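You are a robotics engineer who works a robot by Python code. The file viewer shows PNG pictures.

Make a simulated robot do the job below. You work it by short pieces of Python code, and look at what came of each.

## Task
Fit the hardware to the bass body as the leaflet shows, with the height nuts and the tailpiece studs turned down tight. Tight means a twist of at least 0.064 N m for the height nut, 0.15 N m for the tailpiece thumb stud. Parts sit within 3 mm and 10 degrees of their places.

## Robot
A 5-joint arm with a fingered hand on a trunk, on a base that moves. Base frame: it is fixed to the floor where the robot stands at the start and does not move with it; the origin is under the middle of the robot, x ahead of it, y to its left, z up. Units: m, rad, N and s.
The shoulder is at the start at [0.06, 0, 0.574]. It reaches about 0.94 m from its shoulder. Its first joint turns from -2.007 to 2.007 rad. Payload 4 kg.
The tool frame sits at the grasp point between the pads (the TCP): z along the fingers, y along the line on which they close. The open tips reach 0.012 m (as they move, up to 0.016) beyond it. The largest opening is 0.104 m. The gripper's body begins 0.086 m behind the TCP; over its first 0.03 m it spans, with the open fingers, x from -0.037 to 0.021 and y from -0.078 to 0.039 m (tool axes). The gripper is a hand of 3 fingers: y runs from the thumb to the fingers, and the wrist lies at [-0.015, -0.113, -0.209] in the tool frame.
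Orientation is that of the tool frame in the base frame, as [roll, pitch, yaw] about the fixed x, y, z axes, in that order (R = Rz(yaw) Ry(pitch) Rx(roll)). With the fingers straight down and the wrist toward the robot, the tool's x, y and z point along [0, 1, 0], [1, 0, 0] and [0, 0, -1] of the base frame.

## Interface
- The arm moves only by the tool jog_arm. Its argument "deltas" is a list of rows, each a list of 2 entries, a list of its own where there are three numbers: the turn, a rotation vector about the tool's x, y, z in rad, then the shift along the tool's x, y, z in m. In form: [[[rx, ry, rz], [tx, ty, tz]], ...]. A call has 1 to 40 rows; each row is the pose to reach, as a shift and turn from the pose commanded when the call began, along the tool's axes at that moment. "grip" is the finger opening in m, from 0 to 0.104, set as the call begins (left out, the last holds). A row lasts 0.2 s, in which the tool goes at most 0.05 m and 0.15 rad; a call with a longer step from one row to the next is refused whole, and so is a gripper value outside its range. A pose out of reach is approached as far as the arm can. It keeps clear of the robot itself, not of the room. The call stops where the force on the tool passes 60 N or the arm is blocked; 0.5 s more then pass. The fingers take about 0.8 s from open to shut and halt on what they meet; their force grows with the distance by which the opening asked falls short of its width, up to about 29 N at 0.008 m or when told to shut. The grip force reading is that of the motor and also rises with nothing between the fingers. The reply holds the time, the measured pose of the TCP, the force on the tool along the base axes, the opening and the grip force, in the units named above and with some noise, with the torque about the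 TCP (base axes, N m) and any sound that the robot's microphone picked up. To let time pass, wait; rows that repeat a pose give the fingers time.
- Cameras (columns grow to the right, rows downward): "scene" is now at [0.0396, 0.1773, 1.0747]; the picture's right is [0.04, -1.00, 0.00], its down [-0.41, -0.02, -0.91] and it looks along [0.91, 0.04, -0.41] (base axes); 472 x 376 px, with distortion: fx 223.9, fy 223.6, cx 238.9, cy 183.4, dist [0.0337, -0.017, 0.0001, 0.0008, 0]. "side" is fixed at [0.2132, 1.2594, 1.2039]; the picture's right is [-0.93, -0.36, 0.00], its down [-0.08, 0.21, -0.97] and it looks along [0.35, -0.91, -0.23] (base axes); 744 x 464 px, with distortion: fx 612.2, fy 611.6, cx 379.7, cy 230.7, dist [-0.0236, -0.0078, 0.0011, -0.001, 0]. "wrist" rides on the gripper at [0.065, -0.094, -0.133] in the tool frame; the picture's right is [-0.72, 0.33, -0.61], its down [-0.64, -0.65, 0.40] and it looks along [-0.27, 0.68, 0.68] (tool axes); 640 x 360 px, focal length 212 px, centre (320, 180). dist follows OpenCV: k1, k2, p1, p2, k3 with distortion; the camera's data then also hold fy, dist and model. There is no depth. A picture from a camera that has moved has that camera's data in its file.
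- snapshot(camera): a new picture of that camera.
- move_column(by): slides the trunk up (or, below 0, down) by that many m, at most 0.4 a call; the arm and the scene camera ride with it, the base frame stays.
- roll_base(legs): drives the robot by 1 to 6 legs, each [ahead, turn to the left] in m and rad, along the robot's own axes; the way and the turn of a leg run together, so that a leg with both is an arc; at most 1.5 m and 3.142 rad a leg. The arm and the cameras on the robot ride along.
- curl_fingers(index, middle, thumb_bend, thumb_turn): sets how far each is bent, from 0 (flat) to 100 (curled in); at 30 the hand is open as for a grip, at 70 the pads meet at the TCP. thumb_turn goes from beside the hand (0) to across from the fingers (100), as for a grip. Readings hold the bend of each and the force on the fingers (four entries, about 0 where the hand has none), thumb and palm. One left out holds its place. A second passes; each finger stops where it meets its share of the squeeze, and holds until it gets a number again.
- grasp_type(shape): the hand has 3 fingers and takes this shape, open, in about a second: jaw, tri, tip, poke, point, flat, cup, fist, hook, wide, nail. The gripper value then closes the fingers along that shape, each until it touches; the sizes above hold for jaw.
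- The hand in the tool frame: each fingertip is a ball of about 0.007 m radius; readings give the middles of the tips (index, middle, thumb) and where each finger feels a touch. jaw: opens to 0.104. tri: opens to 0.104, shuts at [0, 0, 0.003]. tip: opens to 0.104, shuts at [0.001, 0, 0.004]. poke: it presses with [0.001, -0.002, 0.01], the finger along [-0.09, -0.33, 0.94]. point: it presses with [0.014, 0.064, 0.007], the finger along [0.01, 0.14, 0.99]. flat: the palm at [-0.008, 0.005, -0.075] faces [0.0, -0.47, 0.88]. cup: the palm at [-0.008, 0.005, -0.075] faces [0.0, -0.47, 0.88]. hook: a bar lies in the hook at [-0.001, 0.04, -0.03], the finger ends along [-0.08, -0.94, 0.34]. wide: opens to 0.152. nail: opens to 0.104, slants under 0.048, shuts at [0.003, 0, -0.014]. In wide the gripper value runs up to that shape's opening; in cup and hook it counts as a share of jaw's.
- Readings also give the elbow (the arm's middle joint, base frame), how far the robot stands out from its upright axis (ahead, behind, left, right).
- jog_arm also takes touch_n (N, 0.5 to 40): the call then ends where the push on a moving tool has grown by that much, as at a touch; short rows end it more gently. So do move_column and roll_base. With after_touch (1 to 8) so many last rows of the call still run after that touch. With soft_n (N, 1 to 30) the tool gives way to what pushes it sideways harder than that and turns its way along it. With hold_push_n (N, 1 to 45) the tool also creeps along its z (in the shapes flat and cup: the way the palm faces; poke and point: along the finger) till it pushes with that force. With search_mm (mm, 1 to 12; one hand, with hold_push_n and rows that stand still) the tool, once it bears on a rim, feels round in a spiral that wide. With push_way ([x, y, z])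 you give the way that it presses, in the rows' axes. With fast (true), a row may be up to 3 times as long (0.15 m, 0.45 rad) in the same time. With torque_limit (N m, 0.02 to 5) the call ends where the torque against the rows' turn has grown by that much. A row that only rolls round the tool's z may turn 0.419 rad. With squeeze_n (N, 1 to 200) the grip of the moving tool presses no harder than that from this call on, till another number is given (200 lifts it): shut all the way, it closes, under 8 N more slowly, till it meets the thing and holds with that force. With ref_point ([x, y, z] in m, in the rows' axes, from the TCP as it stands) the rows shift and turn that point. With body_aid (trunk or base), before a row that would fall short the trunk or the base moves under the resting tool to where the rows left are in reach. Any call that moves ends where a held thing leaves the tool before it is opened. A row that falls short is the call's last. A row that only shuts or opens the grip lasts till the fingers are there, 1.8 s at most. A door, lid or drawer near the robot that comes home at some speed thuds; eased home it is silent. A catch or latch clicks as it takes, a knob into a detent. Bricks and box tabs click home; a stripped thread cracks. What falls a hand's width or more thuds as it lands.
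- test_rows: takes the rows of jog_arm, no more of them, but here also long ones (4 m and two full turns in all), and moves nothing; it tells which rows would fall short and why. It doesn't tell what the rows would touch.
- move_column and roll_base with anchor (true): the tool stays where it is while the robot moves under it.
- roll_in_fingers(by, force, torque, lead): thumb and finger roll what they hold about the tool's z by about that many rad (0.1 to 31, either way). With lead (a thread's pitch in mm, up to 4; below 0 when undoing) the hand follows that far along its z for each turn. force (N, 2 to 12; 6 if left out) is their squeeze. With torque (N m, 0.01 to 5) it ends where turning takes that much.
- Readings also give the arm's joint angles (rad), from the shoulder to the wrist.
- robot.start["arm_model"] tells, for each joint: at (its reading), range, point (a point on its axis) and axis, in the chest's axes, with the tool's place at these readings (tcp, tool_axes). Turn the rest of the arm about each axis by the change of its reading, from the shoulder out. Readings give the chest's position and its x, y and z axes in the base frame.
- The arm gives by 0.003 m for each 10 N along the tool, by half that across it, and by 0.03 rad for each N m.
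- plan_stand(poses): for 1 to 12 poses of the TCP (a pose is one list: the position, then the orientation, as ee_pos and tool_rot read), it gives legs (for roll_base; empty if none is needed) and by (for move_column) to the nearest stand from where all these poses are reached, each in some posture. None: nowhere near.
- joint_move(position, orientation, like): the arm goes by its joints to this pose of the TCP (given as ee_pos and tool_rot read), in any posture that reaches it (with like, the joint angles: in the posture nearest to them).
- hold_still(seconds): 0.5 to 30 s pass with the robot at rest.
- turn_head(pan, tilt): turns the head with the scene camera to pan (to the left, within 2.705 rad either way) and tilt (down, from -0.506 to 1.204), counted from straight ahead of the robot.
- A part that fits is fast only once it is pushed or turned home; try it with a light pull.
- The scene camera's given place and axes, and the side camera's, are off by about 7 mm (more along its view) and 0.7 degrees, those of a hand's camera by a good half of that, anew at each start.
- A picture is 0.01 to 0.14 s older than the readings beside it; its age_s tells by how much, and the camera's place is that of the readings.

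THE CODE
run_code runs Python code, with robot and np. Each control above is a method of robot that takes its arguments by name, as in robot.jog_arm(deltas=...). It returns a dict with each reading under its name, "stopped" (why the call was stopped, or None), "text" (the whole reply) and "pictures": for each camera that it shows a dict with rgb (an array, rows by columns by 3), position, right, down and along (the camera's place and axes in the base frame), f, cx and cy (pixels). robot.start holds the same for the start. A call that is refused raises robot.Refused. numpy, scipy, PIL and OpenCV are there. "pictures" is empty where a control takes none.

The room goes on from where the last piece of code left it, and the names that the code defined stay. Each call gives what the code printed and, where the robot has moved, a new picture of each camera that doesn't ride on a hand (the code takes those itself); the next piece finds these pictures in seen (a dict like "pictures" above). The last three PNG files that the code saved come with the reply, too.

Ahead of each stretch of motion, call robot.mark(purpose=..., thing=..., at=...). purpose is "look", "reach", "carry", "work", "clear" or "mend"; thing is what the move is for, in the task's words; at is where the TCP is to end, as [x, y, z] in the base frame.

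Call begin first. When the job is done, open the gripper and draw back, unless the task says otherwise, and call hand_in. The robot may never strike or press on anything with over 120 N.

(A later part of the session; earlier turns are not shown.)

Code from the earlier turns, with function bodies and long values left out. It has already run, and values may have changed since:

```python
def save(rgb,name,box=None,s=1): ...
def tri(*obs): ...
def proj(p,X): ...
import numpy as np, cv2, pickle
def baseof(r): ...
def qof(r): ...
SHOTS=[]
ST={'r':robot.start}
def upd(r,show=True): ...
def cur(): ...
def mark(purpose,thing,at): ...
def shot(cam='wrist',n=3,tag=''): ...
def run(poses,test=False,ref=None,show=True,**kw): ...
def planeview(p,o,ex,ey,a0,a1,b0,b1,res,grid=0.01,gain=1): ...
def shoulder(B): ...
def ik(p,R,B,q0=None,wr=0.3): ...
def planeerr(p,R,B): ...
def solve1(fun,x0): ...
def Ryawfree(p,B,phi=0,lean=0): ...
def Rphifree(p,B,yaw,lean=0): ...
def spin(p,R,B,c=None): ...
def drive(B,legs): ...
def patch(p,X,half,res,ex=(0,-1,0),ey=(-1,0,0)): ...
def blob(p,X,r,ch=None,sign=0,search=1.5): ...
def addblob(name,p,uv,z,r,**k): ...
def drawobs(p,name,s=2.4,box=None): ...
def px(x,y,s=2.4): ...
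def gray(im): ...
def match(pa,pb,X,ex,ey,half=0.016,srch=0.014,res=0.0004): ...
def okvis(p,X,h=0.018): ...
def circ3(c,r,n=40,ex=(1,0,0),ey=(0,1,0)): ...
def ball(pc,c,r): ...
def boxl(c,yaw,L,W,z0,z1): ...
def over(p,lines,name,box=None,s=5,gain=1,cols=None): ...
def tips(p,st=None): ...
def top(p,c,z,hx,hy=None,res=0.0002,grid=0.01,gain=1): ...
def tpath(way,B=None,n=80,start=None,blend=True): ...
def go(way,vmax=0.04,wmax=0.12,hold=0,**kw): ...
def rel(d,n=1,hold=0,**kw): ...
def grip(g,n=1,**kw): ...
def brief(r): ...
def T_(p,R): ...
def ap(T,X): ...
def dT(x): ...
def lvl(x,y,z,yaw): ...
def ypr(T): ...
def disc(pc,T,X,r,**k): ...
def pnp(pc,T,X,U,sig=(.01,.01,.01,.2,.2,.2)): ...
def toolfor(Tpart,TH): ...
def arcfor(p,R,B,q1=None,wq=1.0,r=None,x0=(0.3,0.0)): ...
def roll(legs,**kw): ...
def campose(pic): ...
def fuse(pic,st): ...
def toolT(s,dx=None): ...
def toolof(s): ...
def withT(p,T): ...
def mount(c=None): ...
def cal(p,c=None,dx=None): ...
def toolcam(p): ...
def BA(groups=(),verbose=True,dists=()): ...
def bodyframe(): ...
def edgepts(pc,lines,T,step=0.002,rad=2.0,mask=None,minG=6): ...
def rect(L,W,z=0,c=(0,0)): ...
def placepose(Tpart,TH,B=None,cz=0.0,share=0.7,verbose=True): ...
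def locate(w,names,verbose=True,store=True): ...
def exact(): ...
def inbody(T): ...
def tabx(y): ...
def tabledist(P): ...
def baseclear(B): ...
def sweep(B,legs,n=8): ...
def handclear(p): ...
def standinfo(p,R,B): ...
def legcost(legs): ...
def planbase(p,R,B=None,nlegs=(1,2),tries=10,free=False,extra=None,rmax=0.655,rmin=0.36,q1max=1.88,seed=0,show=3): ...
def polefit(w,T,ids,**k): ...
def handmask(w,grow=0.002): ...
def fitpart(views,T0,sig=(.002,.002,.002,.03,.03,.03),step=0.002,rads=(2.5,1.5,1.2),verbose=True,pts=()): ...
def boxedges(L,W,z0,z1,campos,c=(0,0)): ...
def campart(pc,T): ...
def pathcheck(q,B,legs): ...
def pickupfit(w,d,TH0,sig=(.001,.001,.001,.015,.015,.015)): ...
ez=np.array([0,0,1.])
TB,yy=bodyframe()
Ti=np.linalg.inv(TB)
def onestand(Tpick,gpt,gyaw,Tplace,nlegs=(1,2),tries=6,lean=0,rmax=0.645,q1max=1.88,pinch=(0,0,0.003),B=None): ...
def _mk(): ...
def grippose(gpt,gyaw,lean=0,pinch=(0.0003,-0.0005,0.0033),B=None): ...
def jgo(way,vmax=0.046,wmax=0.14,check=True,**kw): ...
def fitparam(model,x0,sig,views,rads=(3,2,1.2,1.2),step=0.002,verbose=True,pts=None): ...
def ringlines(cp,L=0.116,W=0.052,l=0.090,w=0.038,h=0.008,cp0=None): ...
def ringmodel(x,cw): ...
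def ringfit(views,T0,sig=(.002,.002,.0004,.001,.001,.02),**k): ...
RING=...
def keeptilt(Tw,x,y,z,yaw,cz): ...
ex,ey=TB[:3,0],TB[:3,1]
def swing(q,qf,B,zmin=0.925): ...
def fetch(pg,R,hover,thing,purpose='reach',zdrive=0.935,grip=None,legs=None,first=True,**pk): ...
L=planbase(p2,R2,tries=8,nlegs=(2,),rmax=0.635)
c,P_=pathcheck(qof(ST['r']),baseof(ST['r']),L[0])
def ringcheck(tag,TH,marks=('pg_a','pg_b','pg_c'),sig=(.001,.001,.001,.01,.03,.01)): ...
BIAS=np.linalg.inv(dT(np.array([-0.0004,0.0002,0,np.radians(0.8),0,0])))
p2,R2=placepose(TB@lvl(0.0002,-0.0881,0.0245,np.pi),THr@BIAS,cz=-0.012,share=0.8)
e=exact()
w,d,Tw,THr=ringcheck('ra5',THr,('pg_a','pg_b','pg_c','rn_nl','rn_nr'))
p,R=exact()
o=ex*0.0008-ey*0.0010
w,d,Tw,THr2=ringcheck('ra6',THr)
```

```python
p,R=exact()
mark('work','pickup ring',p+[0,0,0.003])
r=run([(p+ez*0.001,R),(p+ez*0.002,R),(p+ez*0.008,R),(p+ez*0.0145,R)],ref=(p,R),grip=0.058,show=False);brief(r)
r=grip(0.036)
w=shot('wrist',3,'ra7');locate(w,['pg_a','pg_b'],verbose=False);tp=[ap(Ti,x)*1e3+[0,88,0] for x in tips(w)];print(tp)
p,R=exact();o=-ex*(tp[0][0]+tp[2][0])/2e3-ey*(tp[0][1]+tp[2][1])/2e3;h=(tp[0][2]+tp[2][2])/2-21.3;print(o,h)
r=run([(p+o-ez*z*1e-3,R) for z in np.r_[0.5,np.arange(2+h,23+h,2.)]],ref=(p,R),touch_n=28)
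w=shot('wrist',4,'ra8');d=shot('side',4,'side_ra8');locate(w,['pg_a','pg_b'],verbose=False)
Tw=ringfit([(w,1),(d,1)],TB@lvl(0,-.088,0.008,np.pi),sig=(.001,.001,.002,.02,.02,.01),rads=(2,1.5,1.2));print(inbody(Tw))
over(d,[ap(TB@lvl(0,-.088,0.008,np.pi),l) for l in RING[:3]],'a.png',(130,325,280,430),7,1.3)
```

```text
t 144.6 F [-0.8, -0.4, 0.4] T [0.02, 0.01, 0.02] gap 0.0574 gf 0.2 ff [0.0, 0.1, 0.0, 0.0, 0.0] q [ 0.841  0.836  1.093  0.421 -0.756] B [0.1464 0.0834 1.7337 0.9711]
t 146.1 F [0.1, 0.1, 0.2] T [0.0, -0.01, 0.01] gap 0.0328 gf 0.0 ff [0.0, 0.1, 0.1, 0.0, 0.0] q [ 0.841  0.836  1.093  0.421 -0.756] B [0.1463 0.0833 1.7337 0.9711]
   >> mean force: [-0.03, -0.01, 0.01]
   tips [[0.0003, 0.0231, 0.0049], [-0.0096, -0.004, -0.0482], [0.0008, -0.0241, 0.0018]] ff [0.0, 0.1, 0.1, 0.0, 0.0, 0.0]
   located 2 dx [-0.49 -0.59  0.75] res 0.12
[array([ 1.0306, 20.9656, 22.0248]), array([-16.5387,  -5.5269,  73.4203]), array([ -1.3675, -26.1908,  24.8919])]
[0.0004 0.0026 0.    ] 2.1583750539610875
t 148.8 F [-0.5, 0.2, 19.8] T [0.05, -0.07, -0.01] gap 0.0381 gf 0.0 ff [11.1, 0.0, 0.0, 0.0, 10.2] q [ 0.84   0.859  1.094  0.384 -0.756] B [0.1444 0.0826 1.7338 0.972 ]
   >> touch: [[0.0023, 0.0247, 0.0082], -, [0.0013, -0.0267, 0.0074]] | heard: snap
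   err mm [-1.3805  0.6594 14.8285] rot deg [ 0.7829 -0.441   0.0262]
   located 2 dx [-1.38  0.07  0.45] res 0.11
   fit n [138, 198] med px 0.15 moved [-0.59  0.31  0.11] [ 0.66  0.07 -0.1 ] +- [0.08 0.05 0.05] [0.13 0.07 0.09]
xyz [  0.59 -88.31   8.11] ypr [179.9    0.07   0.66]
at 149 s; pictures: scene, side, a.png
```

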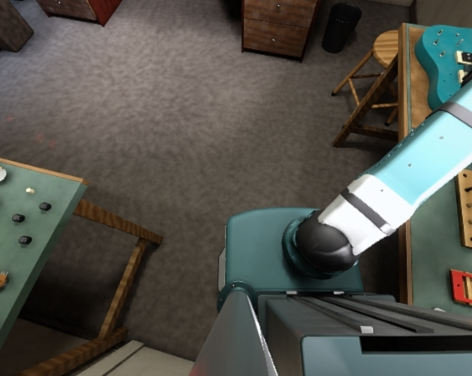

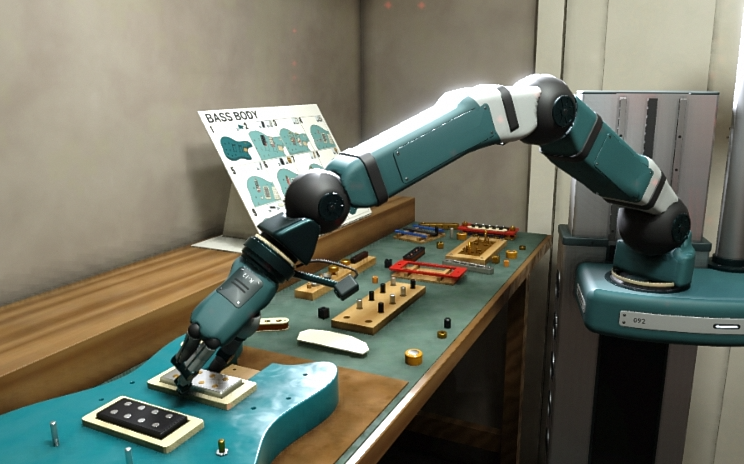

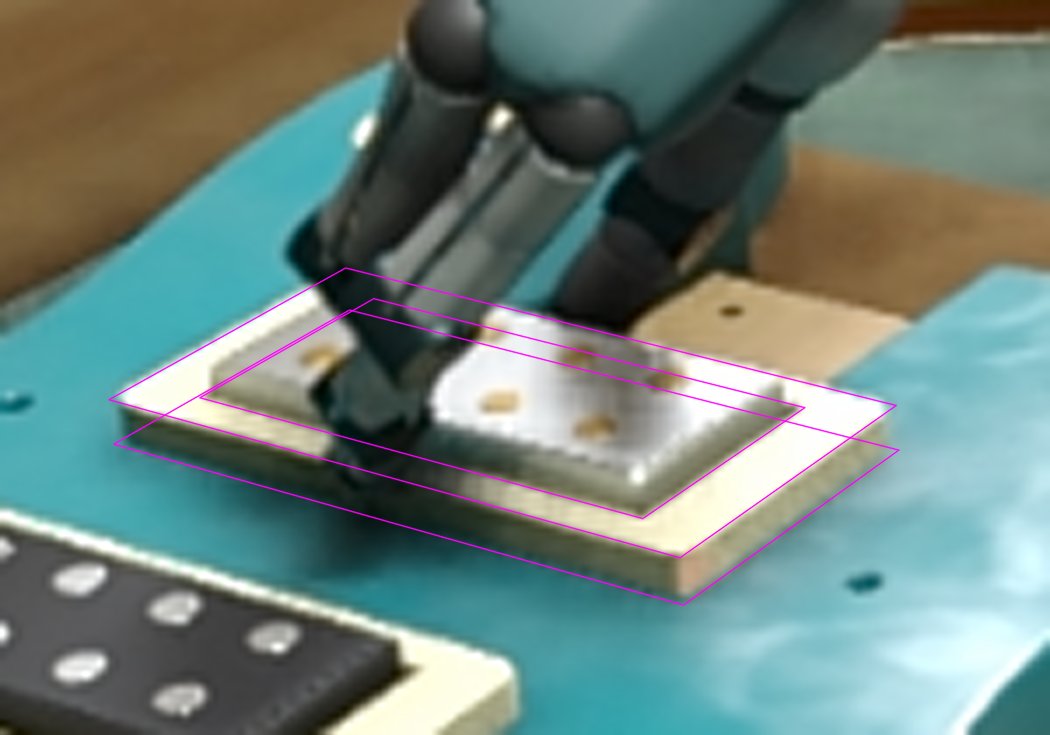

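```python
p,R=exact()
mark('clear','pickup ring',p+[0,0,0.06])
r=rel([0.001,0,0.011],n=2)
p,R=exact()
r=go([(p+ez*0.01,R),(p+ez*0.03,R),(p+[-0.01,-0.03,0.07],R)],vmax=0.03,grip=0.046)
w=shot('wrist',4,'ra9');d=shot('side',6,'side_ra9');locate(w,['pg_a','pg_b','pg_c'],verbose=False)
TAG={s['tag']:s for s in SHOTS}
lib18=r'''
def cyl(c,ax,r,h,cam,cam0=None,n=13,trim=0.25,inner=False):
    """outline of a cylinder whose top centre is c, axis ax (up), seen from cam: far top arc, near bottom arc, (near top arc), sides"""
    c=np.array(c,float);ax=np.array(ax,float)/np.linalg.norm(ax);v=cam-c;e1=v-ax*(v@ax);e1/=np.linalg.norm(e1);e2=np.cross(ax,e1)
    arc=lambda z,a0,a1:c+ax*z+r*(np.outer(np.cos(np.linspace(a0,a1,n)),e1)+np.outer(np.sin(np.linspace(a0,a1,n)),e2))
    out=[arc(0,np.pi/2+trim*0,1.5*np.pi-trim*0),arc(-h,-np.pi/2,np.pi/2),np.array([c+r*e2,c+r*e2-ax*h]),np.array([c-r*e2,c-r*e2-ax*h])]
    if inner: out.append(arc(0,-np.pi/2+trim,np.pi/2-trim))
    return out
def crops(names,X,half,lines=None,px_=330,gain=1.2):
    out=[]
    for t in names:
        p=TAG[t] if isinstance(t,str) else t;pc=cal(p);u=proj(pc,X)[0];h=max(8,int(np.abs(proj(pc,ball(pc,X,half))-u).max()))
        H,W=p['rgb'].shape[:2];x0=int(np.clip(u[0]-h,0,W-2*h));y0=int(np.clip(u[1]-h,0,H-2*h))
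        im=over(p,lines(pc['position']) if lines else [],None,(x0,y0,x0+2*h,y0+2*h),px_/(2*h),gain)
        out.append(cv2.resize(im,(px_,px_)))
    return np.hstack(out)
'''
exec(lib18)
for n,uvs in(('nut1',[('h1',(447/4+180,531/4+70)),('bp1',(310+298/10,270+266/10)),('cp1',(100+752/4,60+411/4)),('cp2',(180+749/5,120+188/5)),('cp3',(220+302/6,140+157/6))]),('nut2',[('h1',(498/4+180,621/4+70)),('bp1',(310+548/10,270+475/10)),('cp1',(100+817/4,60+526/4)),('bp4',(210+960/5,130+866/5))])):
    print(n,tri(*[(cal(TAG[t]),u[0]-.5,u[1]-.5) for t,u in uvs]))
a=crops(['h1','bp3','bp4','cp1','cp3'],[0.716,0.258,0.838],0.04,px_=330);b=crops(['bp1','bp6','cp2','ra1','side_ra9'],[0.716,0.258,0.838],0.04,px_=330)
save(np.vstack([a,b]),'a.png')
a=crops(['body1','bp7','rb4','rb11','side_ra9'],ap(TB,[0.048,0.062,0.012]),0.02);b=crops(['body1','bp7','rb4','rb11','cp4'],ap(TB,[-0.048,0.062,0.012]),0.02)
save(np.vstack([a,b]),'b.png')
```

```text
t 149.7 F [-2.1, -0.2, 6.4] T [0.04, -0.01, 0.01] gap 0.037 gf 3.0 ff [5.1, 0.1, 0.0, 0.0, 6.0] q [ 0.841  0.857  1.086  0.401 -0.756] B [0.1464 0.0824 1.7339 0.9718]
   >> touch: [[0.0024, 0.0237, 0.009], -, [0.0015, -0.0257, 0.0093]]
   at [0.6296 0.7319 0.8816]
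t 151.4 F [0.1, 0.5, 0.5] T [-0.01, -0.01, -0.03] gap 0.0433 gf 0.1 ff [0.1, 0.1, 0.0, 0.0, 0.1] q [ 0.855  0.695  1.178  0.473 -0.754] B [0.147  0.0838 1.7338 0.9723]
   at [0.619  0.7033 0.9482] err mm [-0.5978  1.3752 -3.4328] deg [ 0.0261  0.0758 -0.0556]
   located 3 dx [-0.41 -0.26  0.45] res 0.23
nut1 (array([0.7165, 0.2754, 0.8417]), [0.0002, 0.0003, 0.0002, 0.0002, 0.0])
nut2 (array([0.712 , 0.2358, 0.8458]), [0.0009, 0.0005, 0.0005, 0.0006])
at 151 s; pictures: scene, side, a.png, b.png
```

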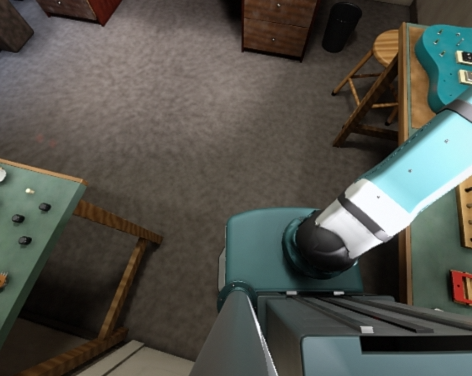

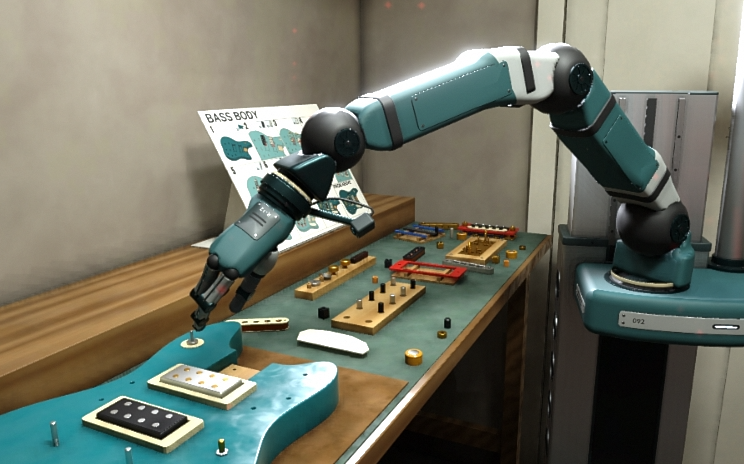

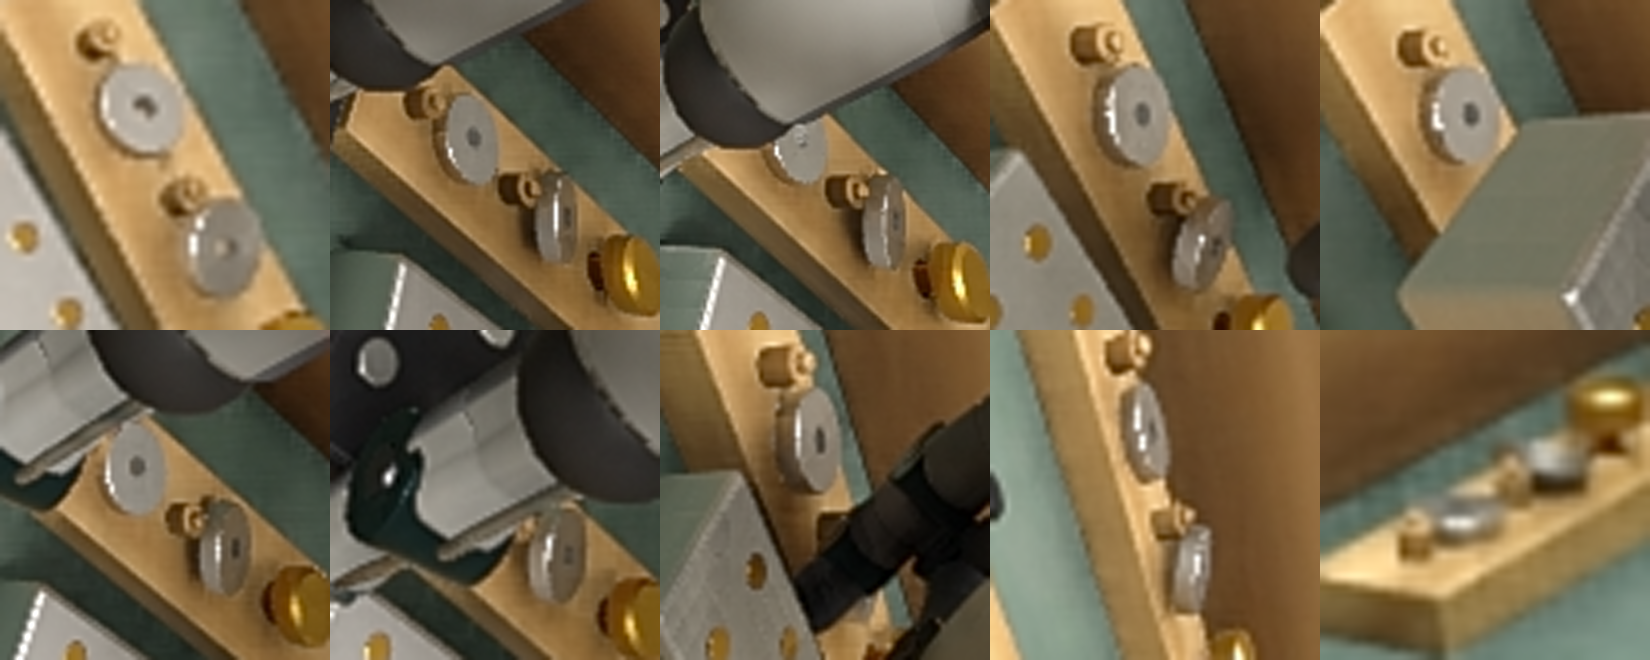

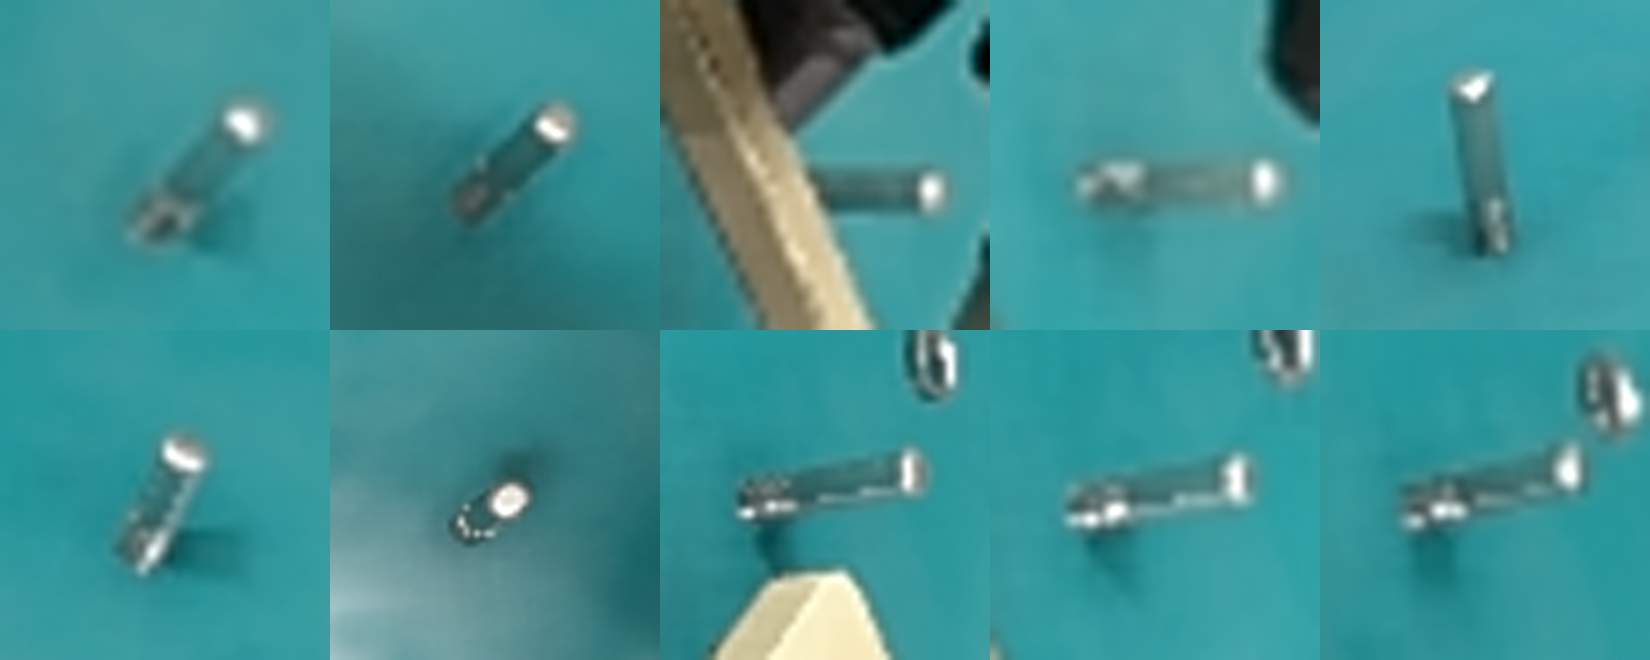

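```python
def nutmodel(x,cw): return cyl(x[:3],[x[3],x[4],1],x[5],x[6],cw)
vs=lambda L:[(cal(TAG[t]),handmask(TAG[t],0.001) if TAG[t]['cam']=='wrist' else None,1) for t in L]
n1=fitparam(nutmodel,[0.7165,0.2754,0.8417,0,0,0.011,0.006],[.0005,.0005,.0005,.3,.3,.002,.002],vs(['h1','bp1','bp3','cp1','cp2','cp3','ra1']),rads=(2,1.5,1),step=0.0015)
n2=fitparam(nutmodel,[0.712,0.2358,0.8458,0,-0.35,n1[5],n1[6]],[.0007,.0007,.0007,.3,.3,.0003,.0003],vs(['h1','bp1','bp3','bp4','bp6','cp1','ra1']),rads=(2,1.5,1),step=0.0015)
ln=lambda cw:nutmodel(n1,cw)+nutmodel(n2,cw)
a=crops(['h1','bp3','bp4','cp1'],[0.716,0.258,0.838],0.035,ln,px_=410);b=crops(['bp1','cp2','ra1','side_ra9'],[0.716,0.258,0.838],0.035,ln,px_=410)
save(np.vstack([a,b]),'a.png')
def postmodel(x,cw):
    c=ap(TB,x[:3]);return [l for k,l in enumerate(cyl(c,[0,0,1],x[3],x[2],cw)) ]
for sx in(1,-1):
    x=fitparam(postmodel,[sx*0.049,0.062,0.024,0.0025],[.002,.002,.002,.0005],vs(['body1','bp7','bp10','rb11','cp4','side_ra9'] if sx<0 else ['body1','bp7','bp10','rb11','side_ra9']),rads=(2.5,1.5,1),step=0.001)
    im=crops(['body1','bp7','bp10','rb11','side_ra9'],ap(TB,[sx*0.048,0.062,0.012]),0.02,lambda cw:postmodel(x,cw))
    if sx>0: a=im
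save(np.vstack([a,im]),'b.png')
```

```text
n 281 med px 0.19 x [716.65 275.06 841.83   7.21  -2.15  11.93   5.83] +- [ 0.15  0.12  0.22 18.9  14.02  0.09  0.4 ]
   n 306 med px 0.24 x [ 711.81  235.37  845.65  -32.26 -354.2    11.94    5.71] +- [ 0.11  0.16  0.15  9.96 12.83  0.07  0.21]
   n 252 med px 0.14 x [50.21 62.29 20.94  2.63] +- [0.09 0.05 0.23 0.04]
   n 272 med px 0.30 x [-50.59  62.32  24.03   1.88] +- [0.06 0.05 0.26 0.04]
at 151 s; pictures: a.png, b.png
```

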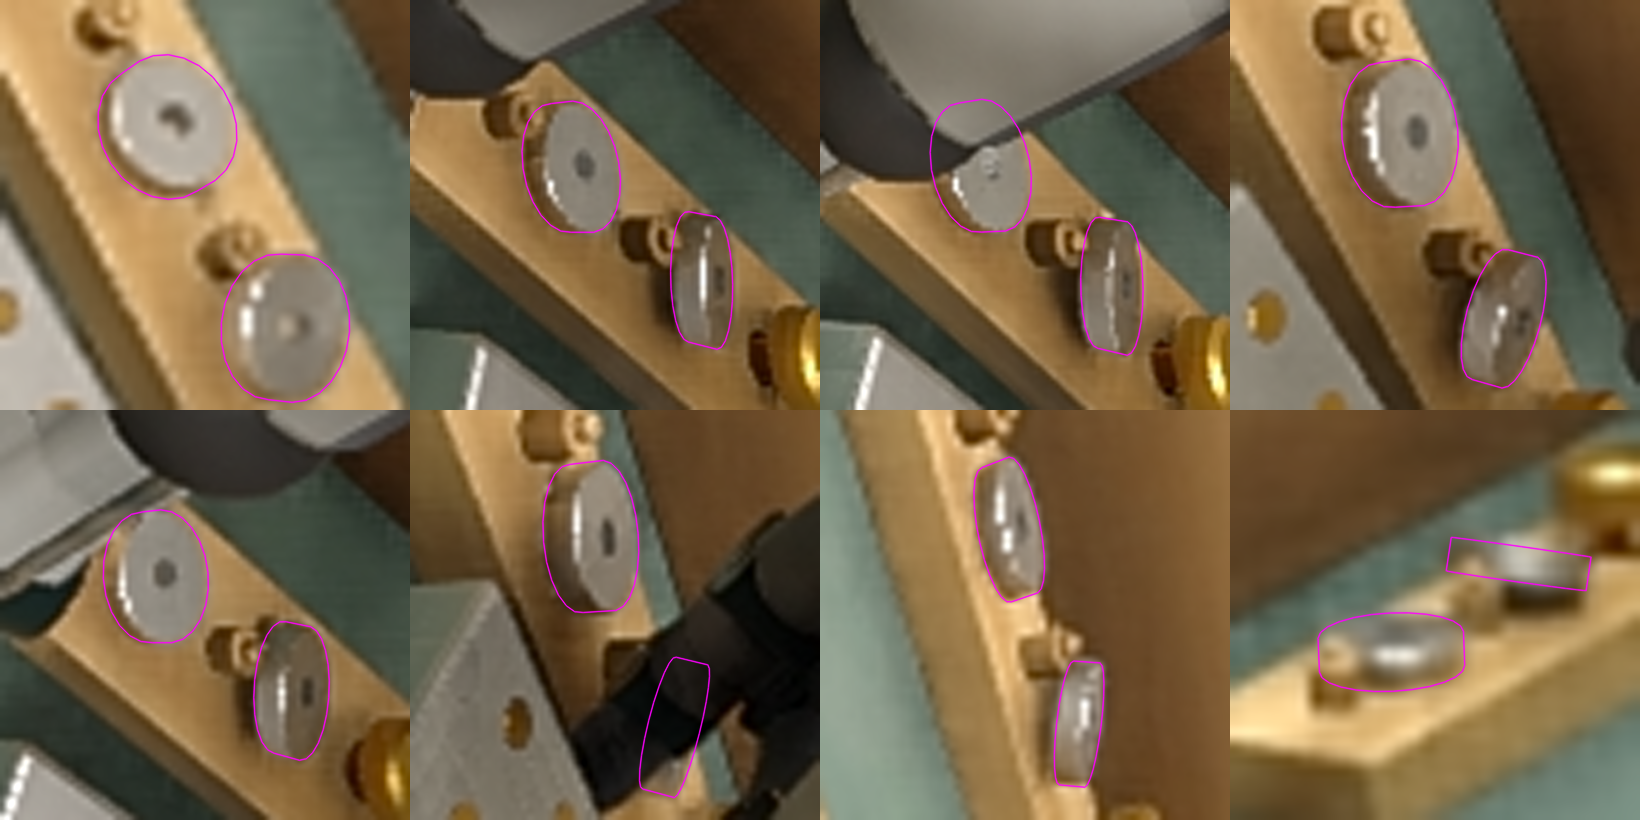

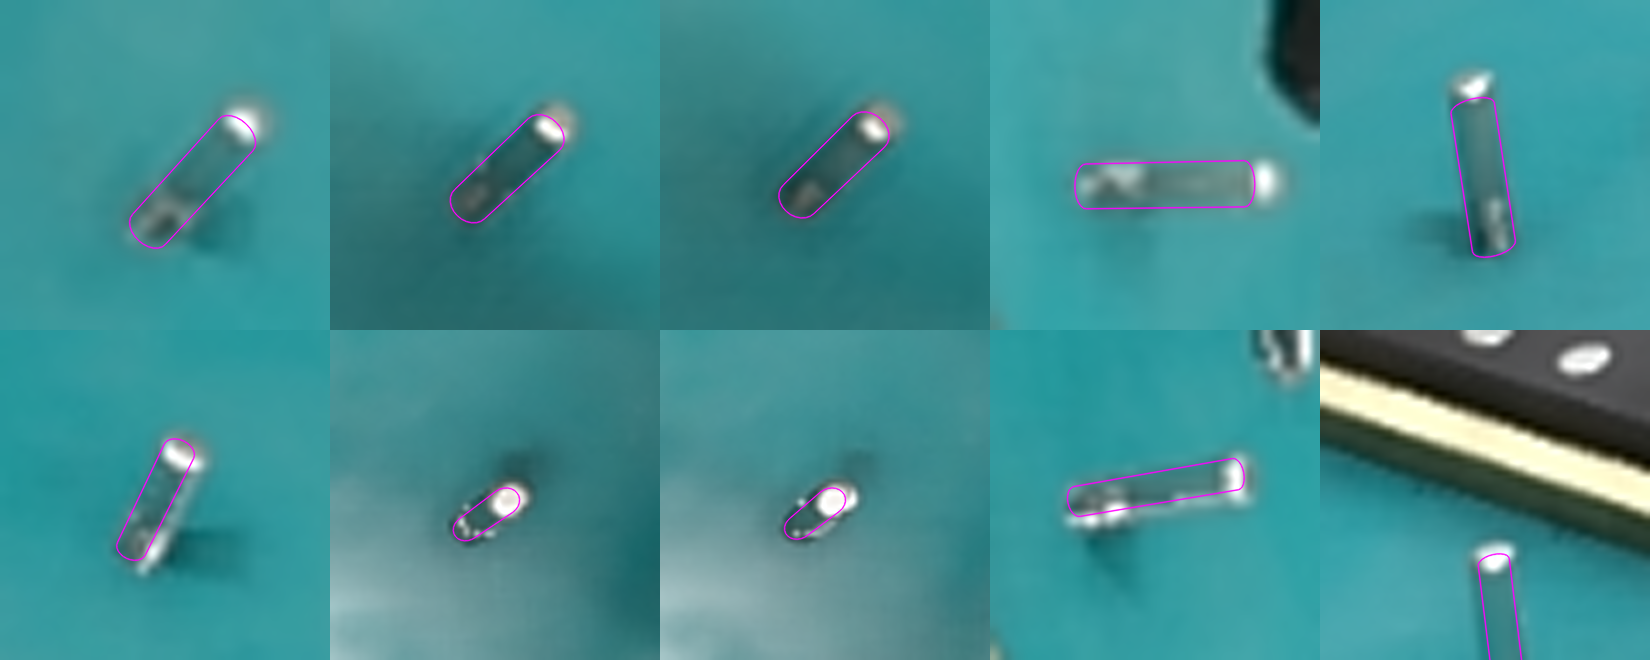

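```python
POST={'far':np.array([.050,.062]),'near':np.array([-.050,.062])}
B=baseof(ST['r']);legs=[[0.45,-0.39]];B1=drive(B,legs);print(B1,shoulder(B1),min(baseclear(b) for b in sweep(B,legs)))
c,P_=pathcheck(qof(ST['r']),B,legs);print(c,P_[::2].round(2).tolist());assert c>0
pn=np.array([n1[0],n1[1],n1[2]+0.04]);R,y=Ryawfree(pn,B1);print(np.degrees(y),standinfo(pn,R,B1))
mark('reach','height nut',n1[:3])
r=roll(legs)
r=upd(robot.grasp_type(shape='nail'));print(r['fingertips'],r['bend'])
B=baseof(r);R,y=Ryawfree(pn,B)
pm=np.array([0.70,0.45,0.94])
r=jgo([(pm,Ryawfree(pm,B)[0]),(pn,R)],grip=0.034);print(r['fingertips'],r['bend'])
w=shot('wrist',4,'n1a');d=shot('side',6,'side_n1a');t,R=toolof(w)
save(planeview(cal(d),t,R[:,1],R[:,2],-0.07,0.07,-0.1,0.03,0.00015),'a.png')
over(w,[ball(cal(w),x,0.007) for x in tips(w)]+nutmodel(n1,cal(w)['position']),'b.png',(230,150,400,300),6,1.3)
```

```text
[0.1613 0.5307 1.3438 0.9723] [0.1748 0.5892] 0.025126591232703367
0.09723372514946008 [[0.64, 0.73, 0.95], [0.67, 0.78, 0.95], [0.72, 0.82, 0.95], [0.76, 0.87, 0.95], [0.81, 0.91, 0.95]]
-31.483232989997127 (np.float64(1.8933102437662528), np.float64(0.5262342537851085))
t 154.2 F [0.1, -0.6, -0.2] T [0.02, -0.02, 0.04] gap 0.0433 gf 0.1 ff [0.0, 0.1, 0.0, 0.0, 0.0] q [ 0.855  0.696  1.176  0.473 -0.754] B [0.1576 0.5289 1.3601 0.9723]
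   base err mm [-3.694 -1.825] deg 0.9350002738618317 tcp [0.8241 0.9339 0.9482]
t 155.1 F [0.5, -0.3, 0.0] T [-0.01, 0.01, -0.03] gap 0.0902 gf 0.0 ff [0.0, 0.1, 0.1, 0.0, 0.0] q [ 0.855  0.695  1.176  0.473 -0.754] B [0.1576 0.5291 1.36   0.9723]
[[0.0003, 0.0577, 0.0022], [-0.0094, -0.0033, -0.046], [0.0006, -0.0598, 0.0017]] [32.0, 93.0, 35.0, 98.0]
   path clear -0.005 min z 0.882
t 159.4 F [0.6, -1.2, 0.0] T [0.03, 0.02, 0.01] gap 0.0345 gf 0.0 ff [0.0, 0.0, 0.0, 0.0, 0.1] q [1.904 0.511 1.625 0.365 0.   ] B [0.1575 0.529  1.36   0.9723]
   at [0.718  0.2747 0.8809] err mm [ 1.3353 -0.4023 -0.9656] deg [ 0.1467  0.237  -0.0537]
[[0.0018, 0.024, -0.0139], [-0.0094, -0.0033, -0.046], [0.0019, -0.0258, -0.0154]] [69.0, 93.0, 49.0, 100.0]
at 159 s; pictures: scene, side, a.png, b.png
```

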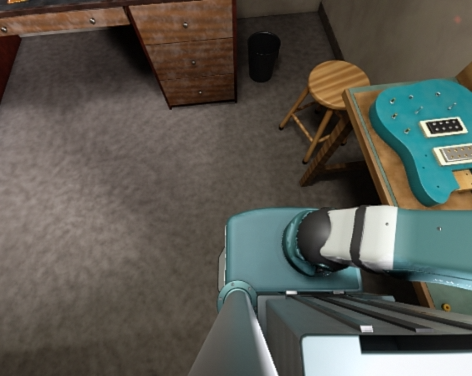

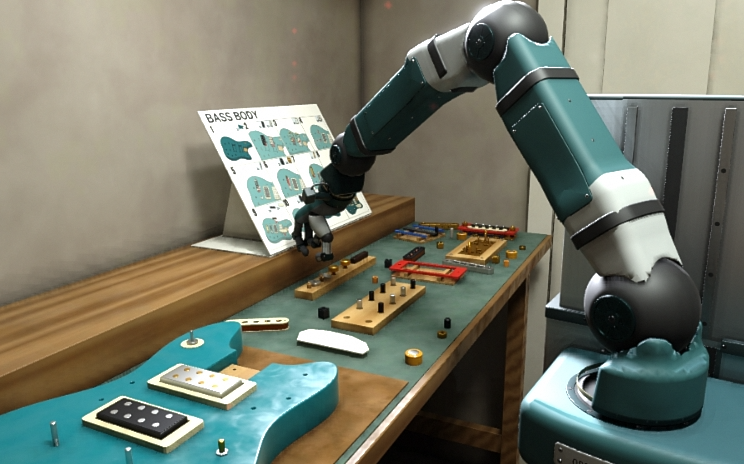

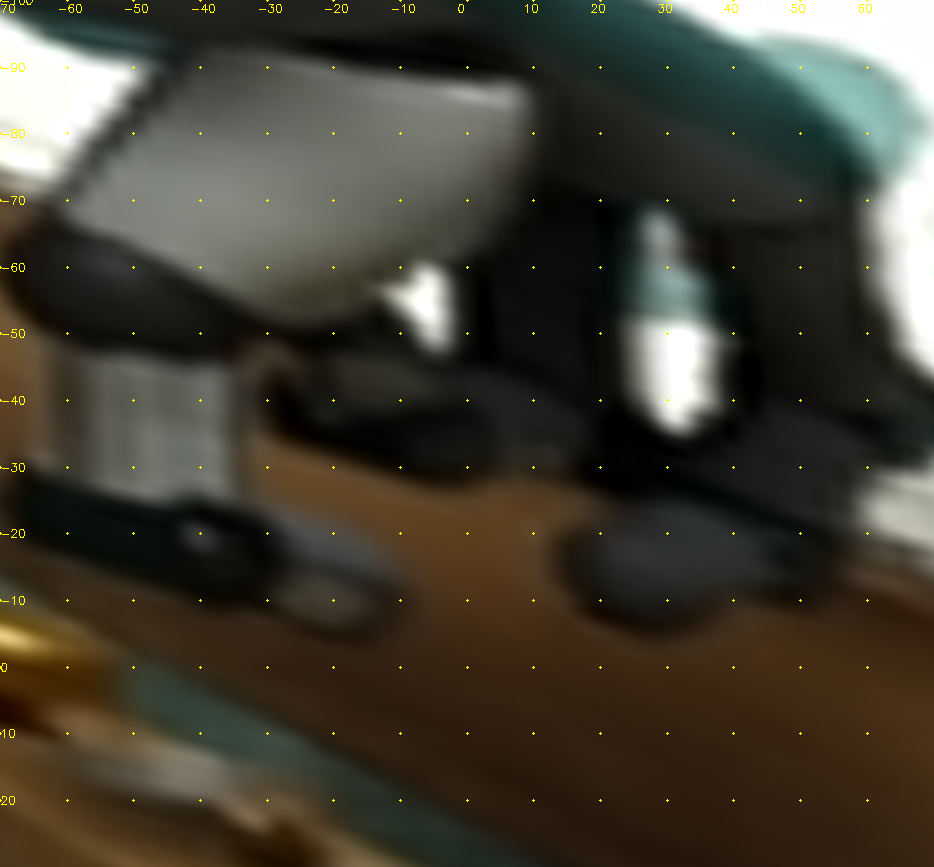

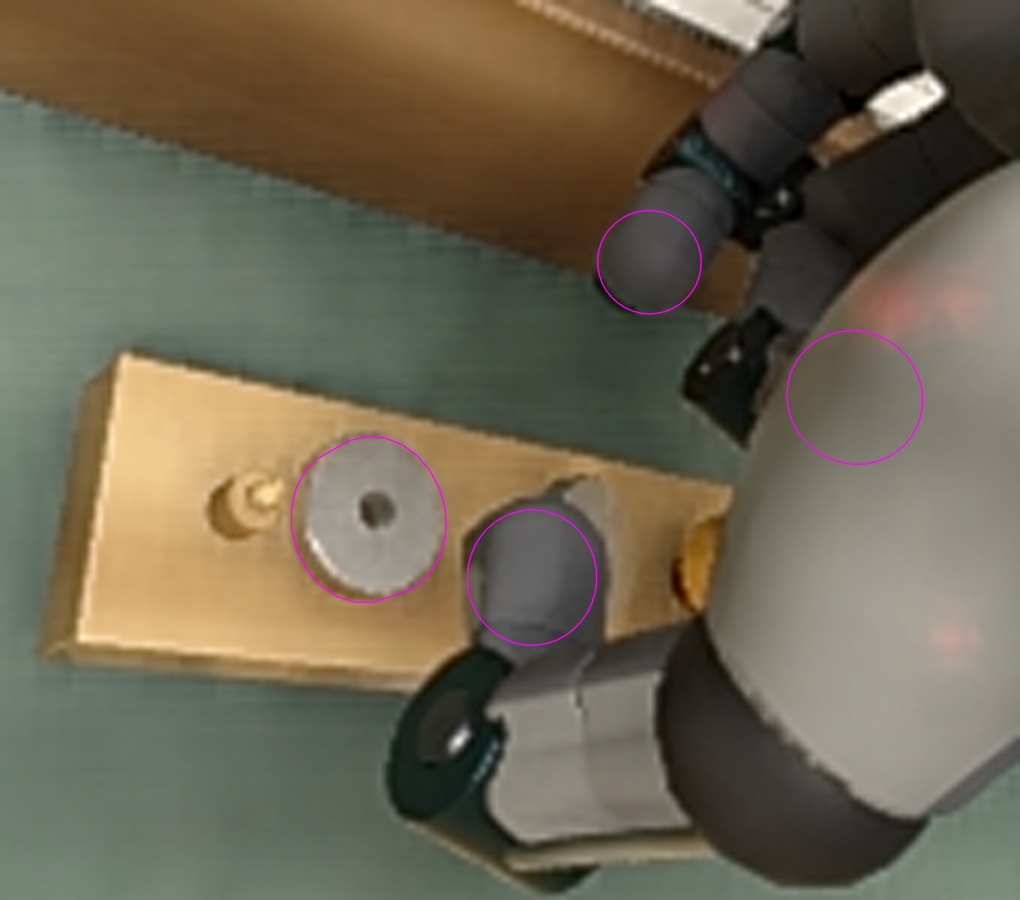

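```python
nn=fitparam(nutmodel,n1,[.002,.002,.0002,.001,.001,.0001,.0001],[(cal(w),handmask(w,0.0),1)],rads=(1.5,1))
u,Y,s=blob(cal(w),n1[:3],0.0026,sign=-1,search=1);print(Y)
B=baseof(ST['r']);c=np.array([Y[0],Y[1],0.836]);mid=np.array([0.00185,-0.0009,-0.006])
R,y=Ryawfree(c,B);pg=c-R@mid
mark('reach','height nut',pg)
r=go([(pg+[-0.001,0,0.025],R),(pg+[0,0,0.009],R)],vmax=0.014,grip=0.032)
w=shot('wrist',4,'n1b');u,Y,s=blob(cal(w),n1[:3],0.0026,sign=-1,search=1);tp=tips(w);print(Y,(tp[0]+tp[2])/2,r['fingertips'])
over(w,[ball(cal(w),x,0.007) for x in tips(w)]+nutmodel(n1,cal(w)['position']),'b.png',(230,150,400,300),6,1.3)
```

```text
n 37 med px 0.14 x [717.34 275.79 841.84   7.2   -2.16  11.96   5.83] +- [0.13 0.18 0.2  1.   1.   0.07 0.1 ]
[0.7171 0.2759 0.8418]
t 160.9 F [-0.6, -0.1, 0.1] T [0.03, -0.01, -0.01] gap 0.0316 gf 0.0 ff [0.0, 0.0, 0.1, 0.0, 0.0] q [1.906 0.56  1.676 0.255 0.   ] B [0.1577 0.529  1.36   0.9723]
   at [0.7154 0.2744 0.8413] err mm [-1.5329  0.4995  2.299 ] deg [-0.1344 -0.1969 -0.1151]
[0.7166 0.2761 0.8418] [0.7161 0.2762 0.8566] [[0.0024, 0.0225, -0.0151], [-0.0094, -0.0033, -0.046], [0.0014, -0.0232, -0.0156]]
at 161 s; pictures: scene, side, b.png
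```

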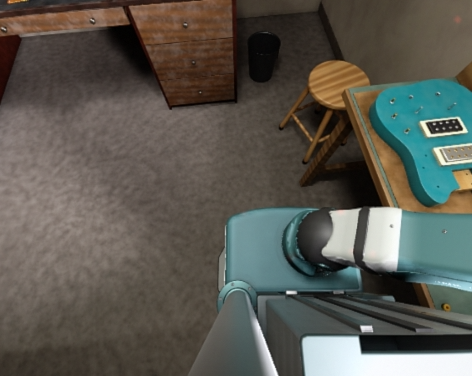

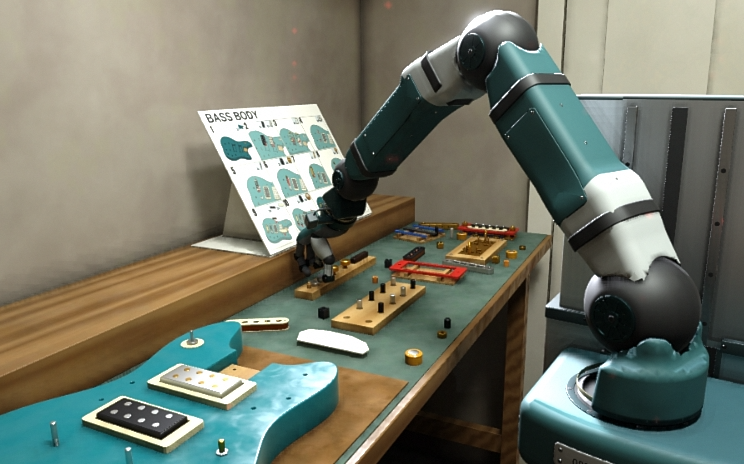

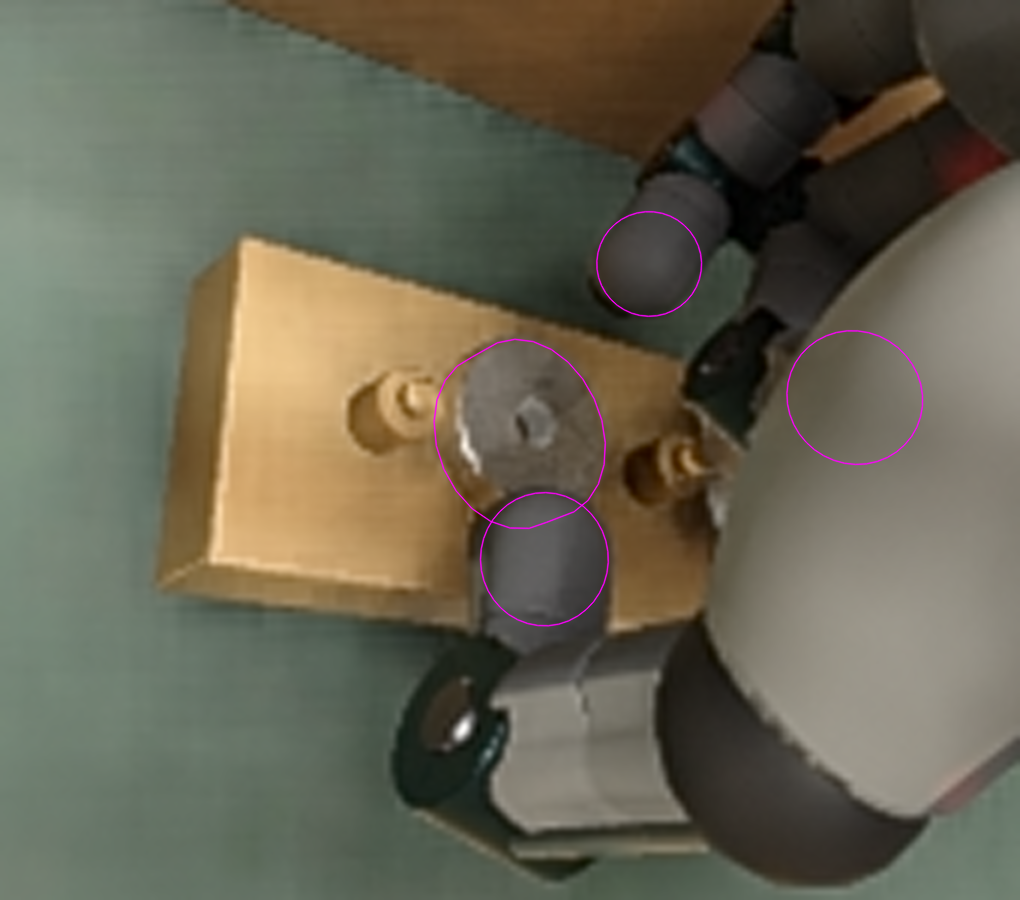

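```python
r=rel([0.0003,0,-0.018],n=7,touch_n=3);print(r['fingertips'])
w=shot('wrist',3,'n1c');print([x for x in tips(w)])
a=over(w,[ball(cal(w),x,0.007) for x in tips(w)]+nutmodel(n1,cal(w)['position']),None,(280,170,380,280),7,1.3)
if abs(tips(w)[0][2]-0.8445)<0.002:
    r=grip(0.0,n=5,squeeze_n=6,hold_push_n=3)
    w=shot('wrist',3,'n1d');print([x for x in tips(w)])
b=over(w,[ball(cal(w),x,0.007) for x in tips(w)]+nutmodel(n1,cal(w)['position']),None,(280,170,380,280),7,1.3)
save(np.hstack([a,b]),'b.png')
```

```text
t 162.8 F [0.5, -0.4, 2.0] T [-0.02, 0.0, 0.01] gap 0.0316 gf 0.0 ff [1.5, 0.0, 0.1, 0.1, 0.8] q [1.906 0.581 1.679 0.23  0.   ] B [0.1575 0.529  1.36   0.9722]
   >> touch: [[0.0039, 0.0188, -0.0067], -, [0.0025, -0.0233, -0.007]] | stopped in row 7: the force on the tool changed by as much as was asked; the commanded pose now lies on the row's line, as far along as the tool got
   at [0.7161 0.2737 0.8292]
[[0.0024, 0.0225, -0.0151], [-0.0094, -0.0033, -0.046], [0.0016, -0.0243, -0.0145]]
[array([0.7365, 0.2641, 0.8444]), array([0.7082, 0.2675, 0.8752]), array([0.6961, 0.2877, 0.8436])]
t 164.2 F [-0.2, -0.5, 3.4] T [0.01, -0.06, 0.01] gap 0.0182 gf 6.1 ff [6.4, 0.0, 0.0, 0.0, 6.8] q [1.906 0.579 1.681 0.23  0.   ] B [0.1573 0.5291 1.36   0.9723]
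   >> mean force: [0.63, -0.76, 3.04] | touch: [[0.0021, 0.0108, -0.0101], -, [0.0011, -0.0126, -0.0098]]
   tips [[0.0037, 0.0157, -0.0127], [-0.0082, -0.0037, -0.0523], [0.0032, -0.0185, -0.0151]] ff [6.4, 0.0, 0.0, 0.0, 6.8, 0.0]
[array([0.7307, 0.2693, 0.8419]), array([0.7078, 0.2693, 0.8814]), array([0.7012, 0.2867, 0.8441])]
at 164 s; pictures: scene, side, b.png
```

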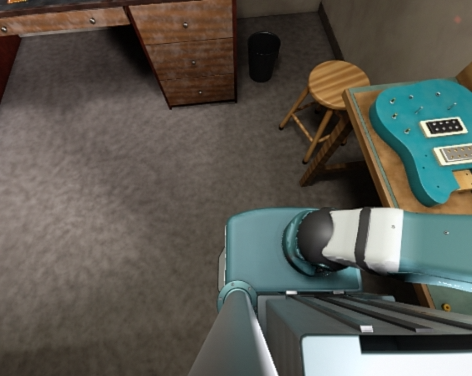

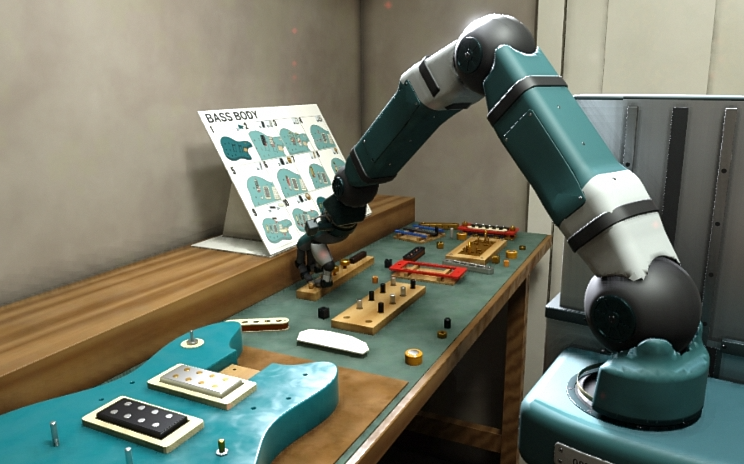

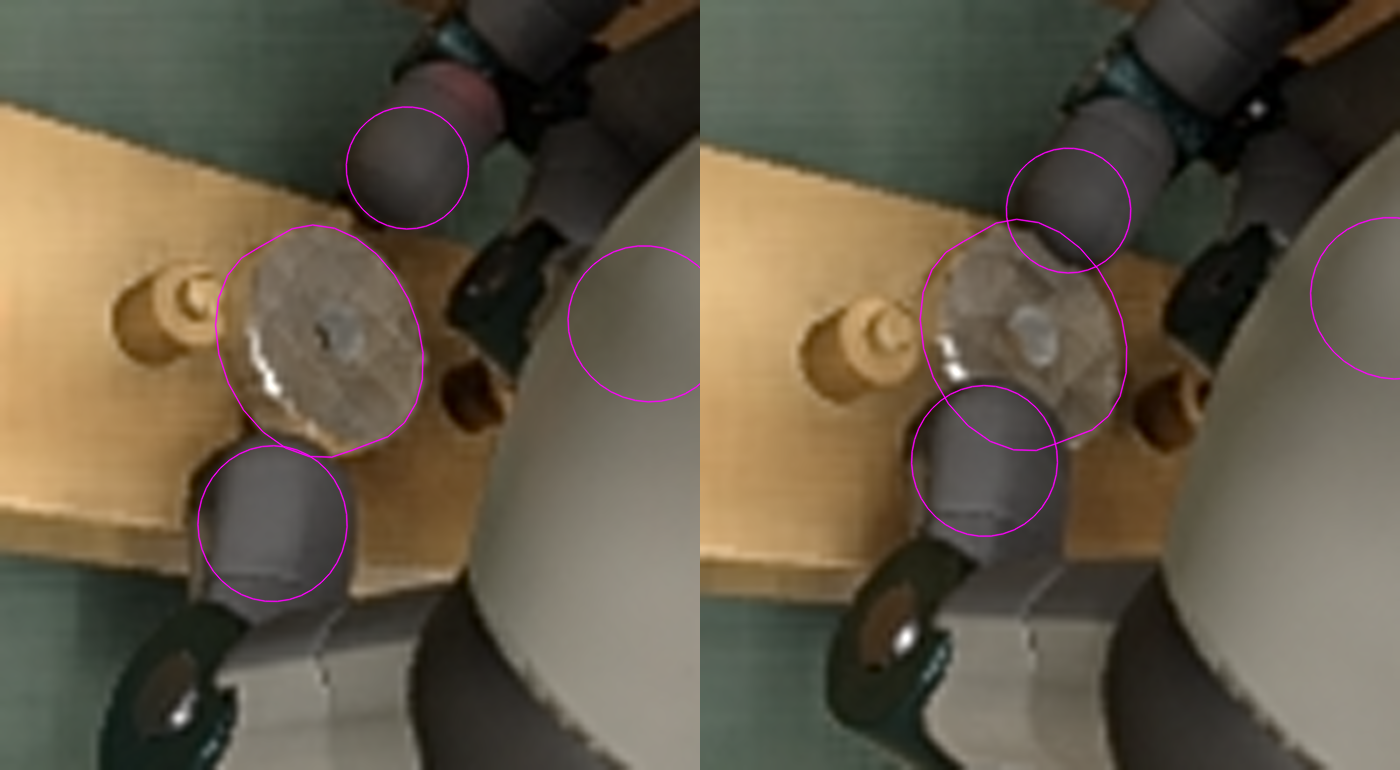

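```python
mark('carry','height nut',ap(TB,[0.05,0.062,0.01]))
r=rel([-0.003,0.002,0.04],n=5);print(r['fingertips'])
w=shot('wrist',4,'n1e');d=shot('side',6,'side_n1e')
TAG={s['tag']:s for s in SHOTS}
c0=ap(toolT(w)@np.linalg.inv(toolT(TAG['n1d'])),n1[:3])
def nutfit(w,c0,d=None,sig=(.001,.001,.0007,.1,.1,.00005,.00005),dims=(.01195,.0058),ax=(0,0)):
    V=[(cal(w),handmask2(w),1)]+([(cal(d),None,.5)] if d is not None else [])
    return fitparam(nutmodel,[*c0,*ax,*dims],sig,V,rads=(2,1.5,1),step=0.001)
def handmask2(w,grow=0.0015):
    m=np.zeros((360,640),np.uint8);pc=toolcam(w);ft=np.array(w['state']['fingertips'])
    for t,dv,r_ in((ft[0],[0,.02,-.01],.007),(ft[2],[0,-.02,-.006],.008)):
        Q=np.vstack([proj(pc,ball(pc,x,r_+grow)) for x in(t,t+dv)]);cv2.fillConvexPoly(m,cv2.convexHull(np.round(Q).astype(np.int32)),1)
    return m
nn=nutfit(w,c0);print('in tool',ap(np.linalg.inv(toolT(w)),nn[:3])*1e3)
a=over(w,nutmodel(nn,cal(w)['position'])+[circ3(nn[:3],.0027)],None,(285,175,375,265),8,1.3)
b=crops([d],nn[:3],0.035,lambda cw:nutmodel(nn,cw),px_=720)
save(np.hstack([a,b]),'b.png')
```

```text
t 165.8 F [0.1, -0.5, -0.2] T [0.01, 0.02, -0.01] gap 0.0179 gf 2.7 ff [3.2, 0.1, 0.0, 0.1, 3.4] q [1.906 0.51  1.669 0.314 0.   ] B [0.1577 0.5289 1.36   0.9723]
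   >> touch: [[0.0006, 0.0114, -0.009], -, [-0.0009, -0.014, -0.0079]]
   at [0.7125 0.2759 0.8693]
[[0.0037, 0.0157, -0.0127], [-0.0096, -0.0028, -0.0542], [0.0017, -0.0185, -0.015]]
   n 37 med px 0.16 x [ 712.89  276.14  881.65  -34.48 -203.39   11.93    5.8 ] +- [ 0.34  0.47  0.56 30.58 15.87  0.05  0.05]
in tool [  0.4053   0.3043 -12.384 ]
at 166 s; pictures: scene, side, b.png
```

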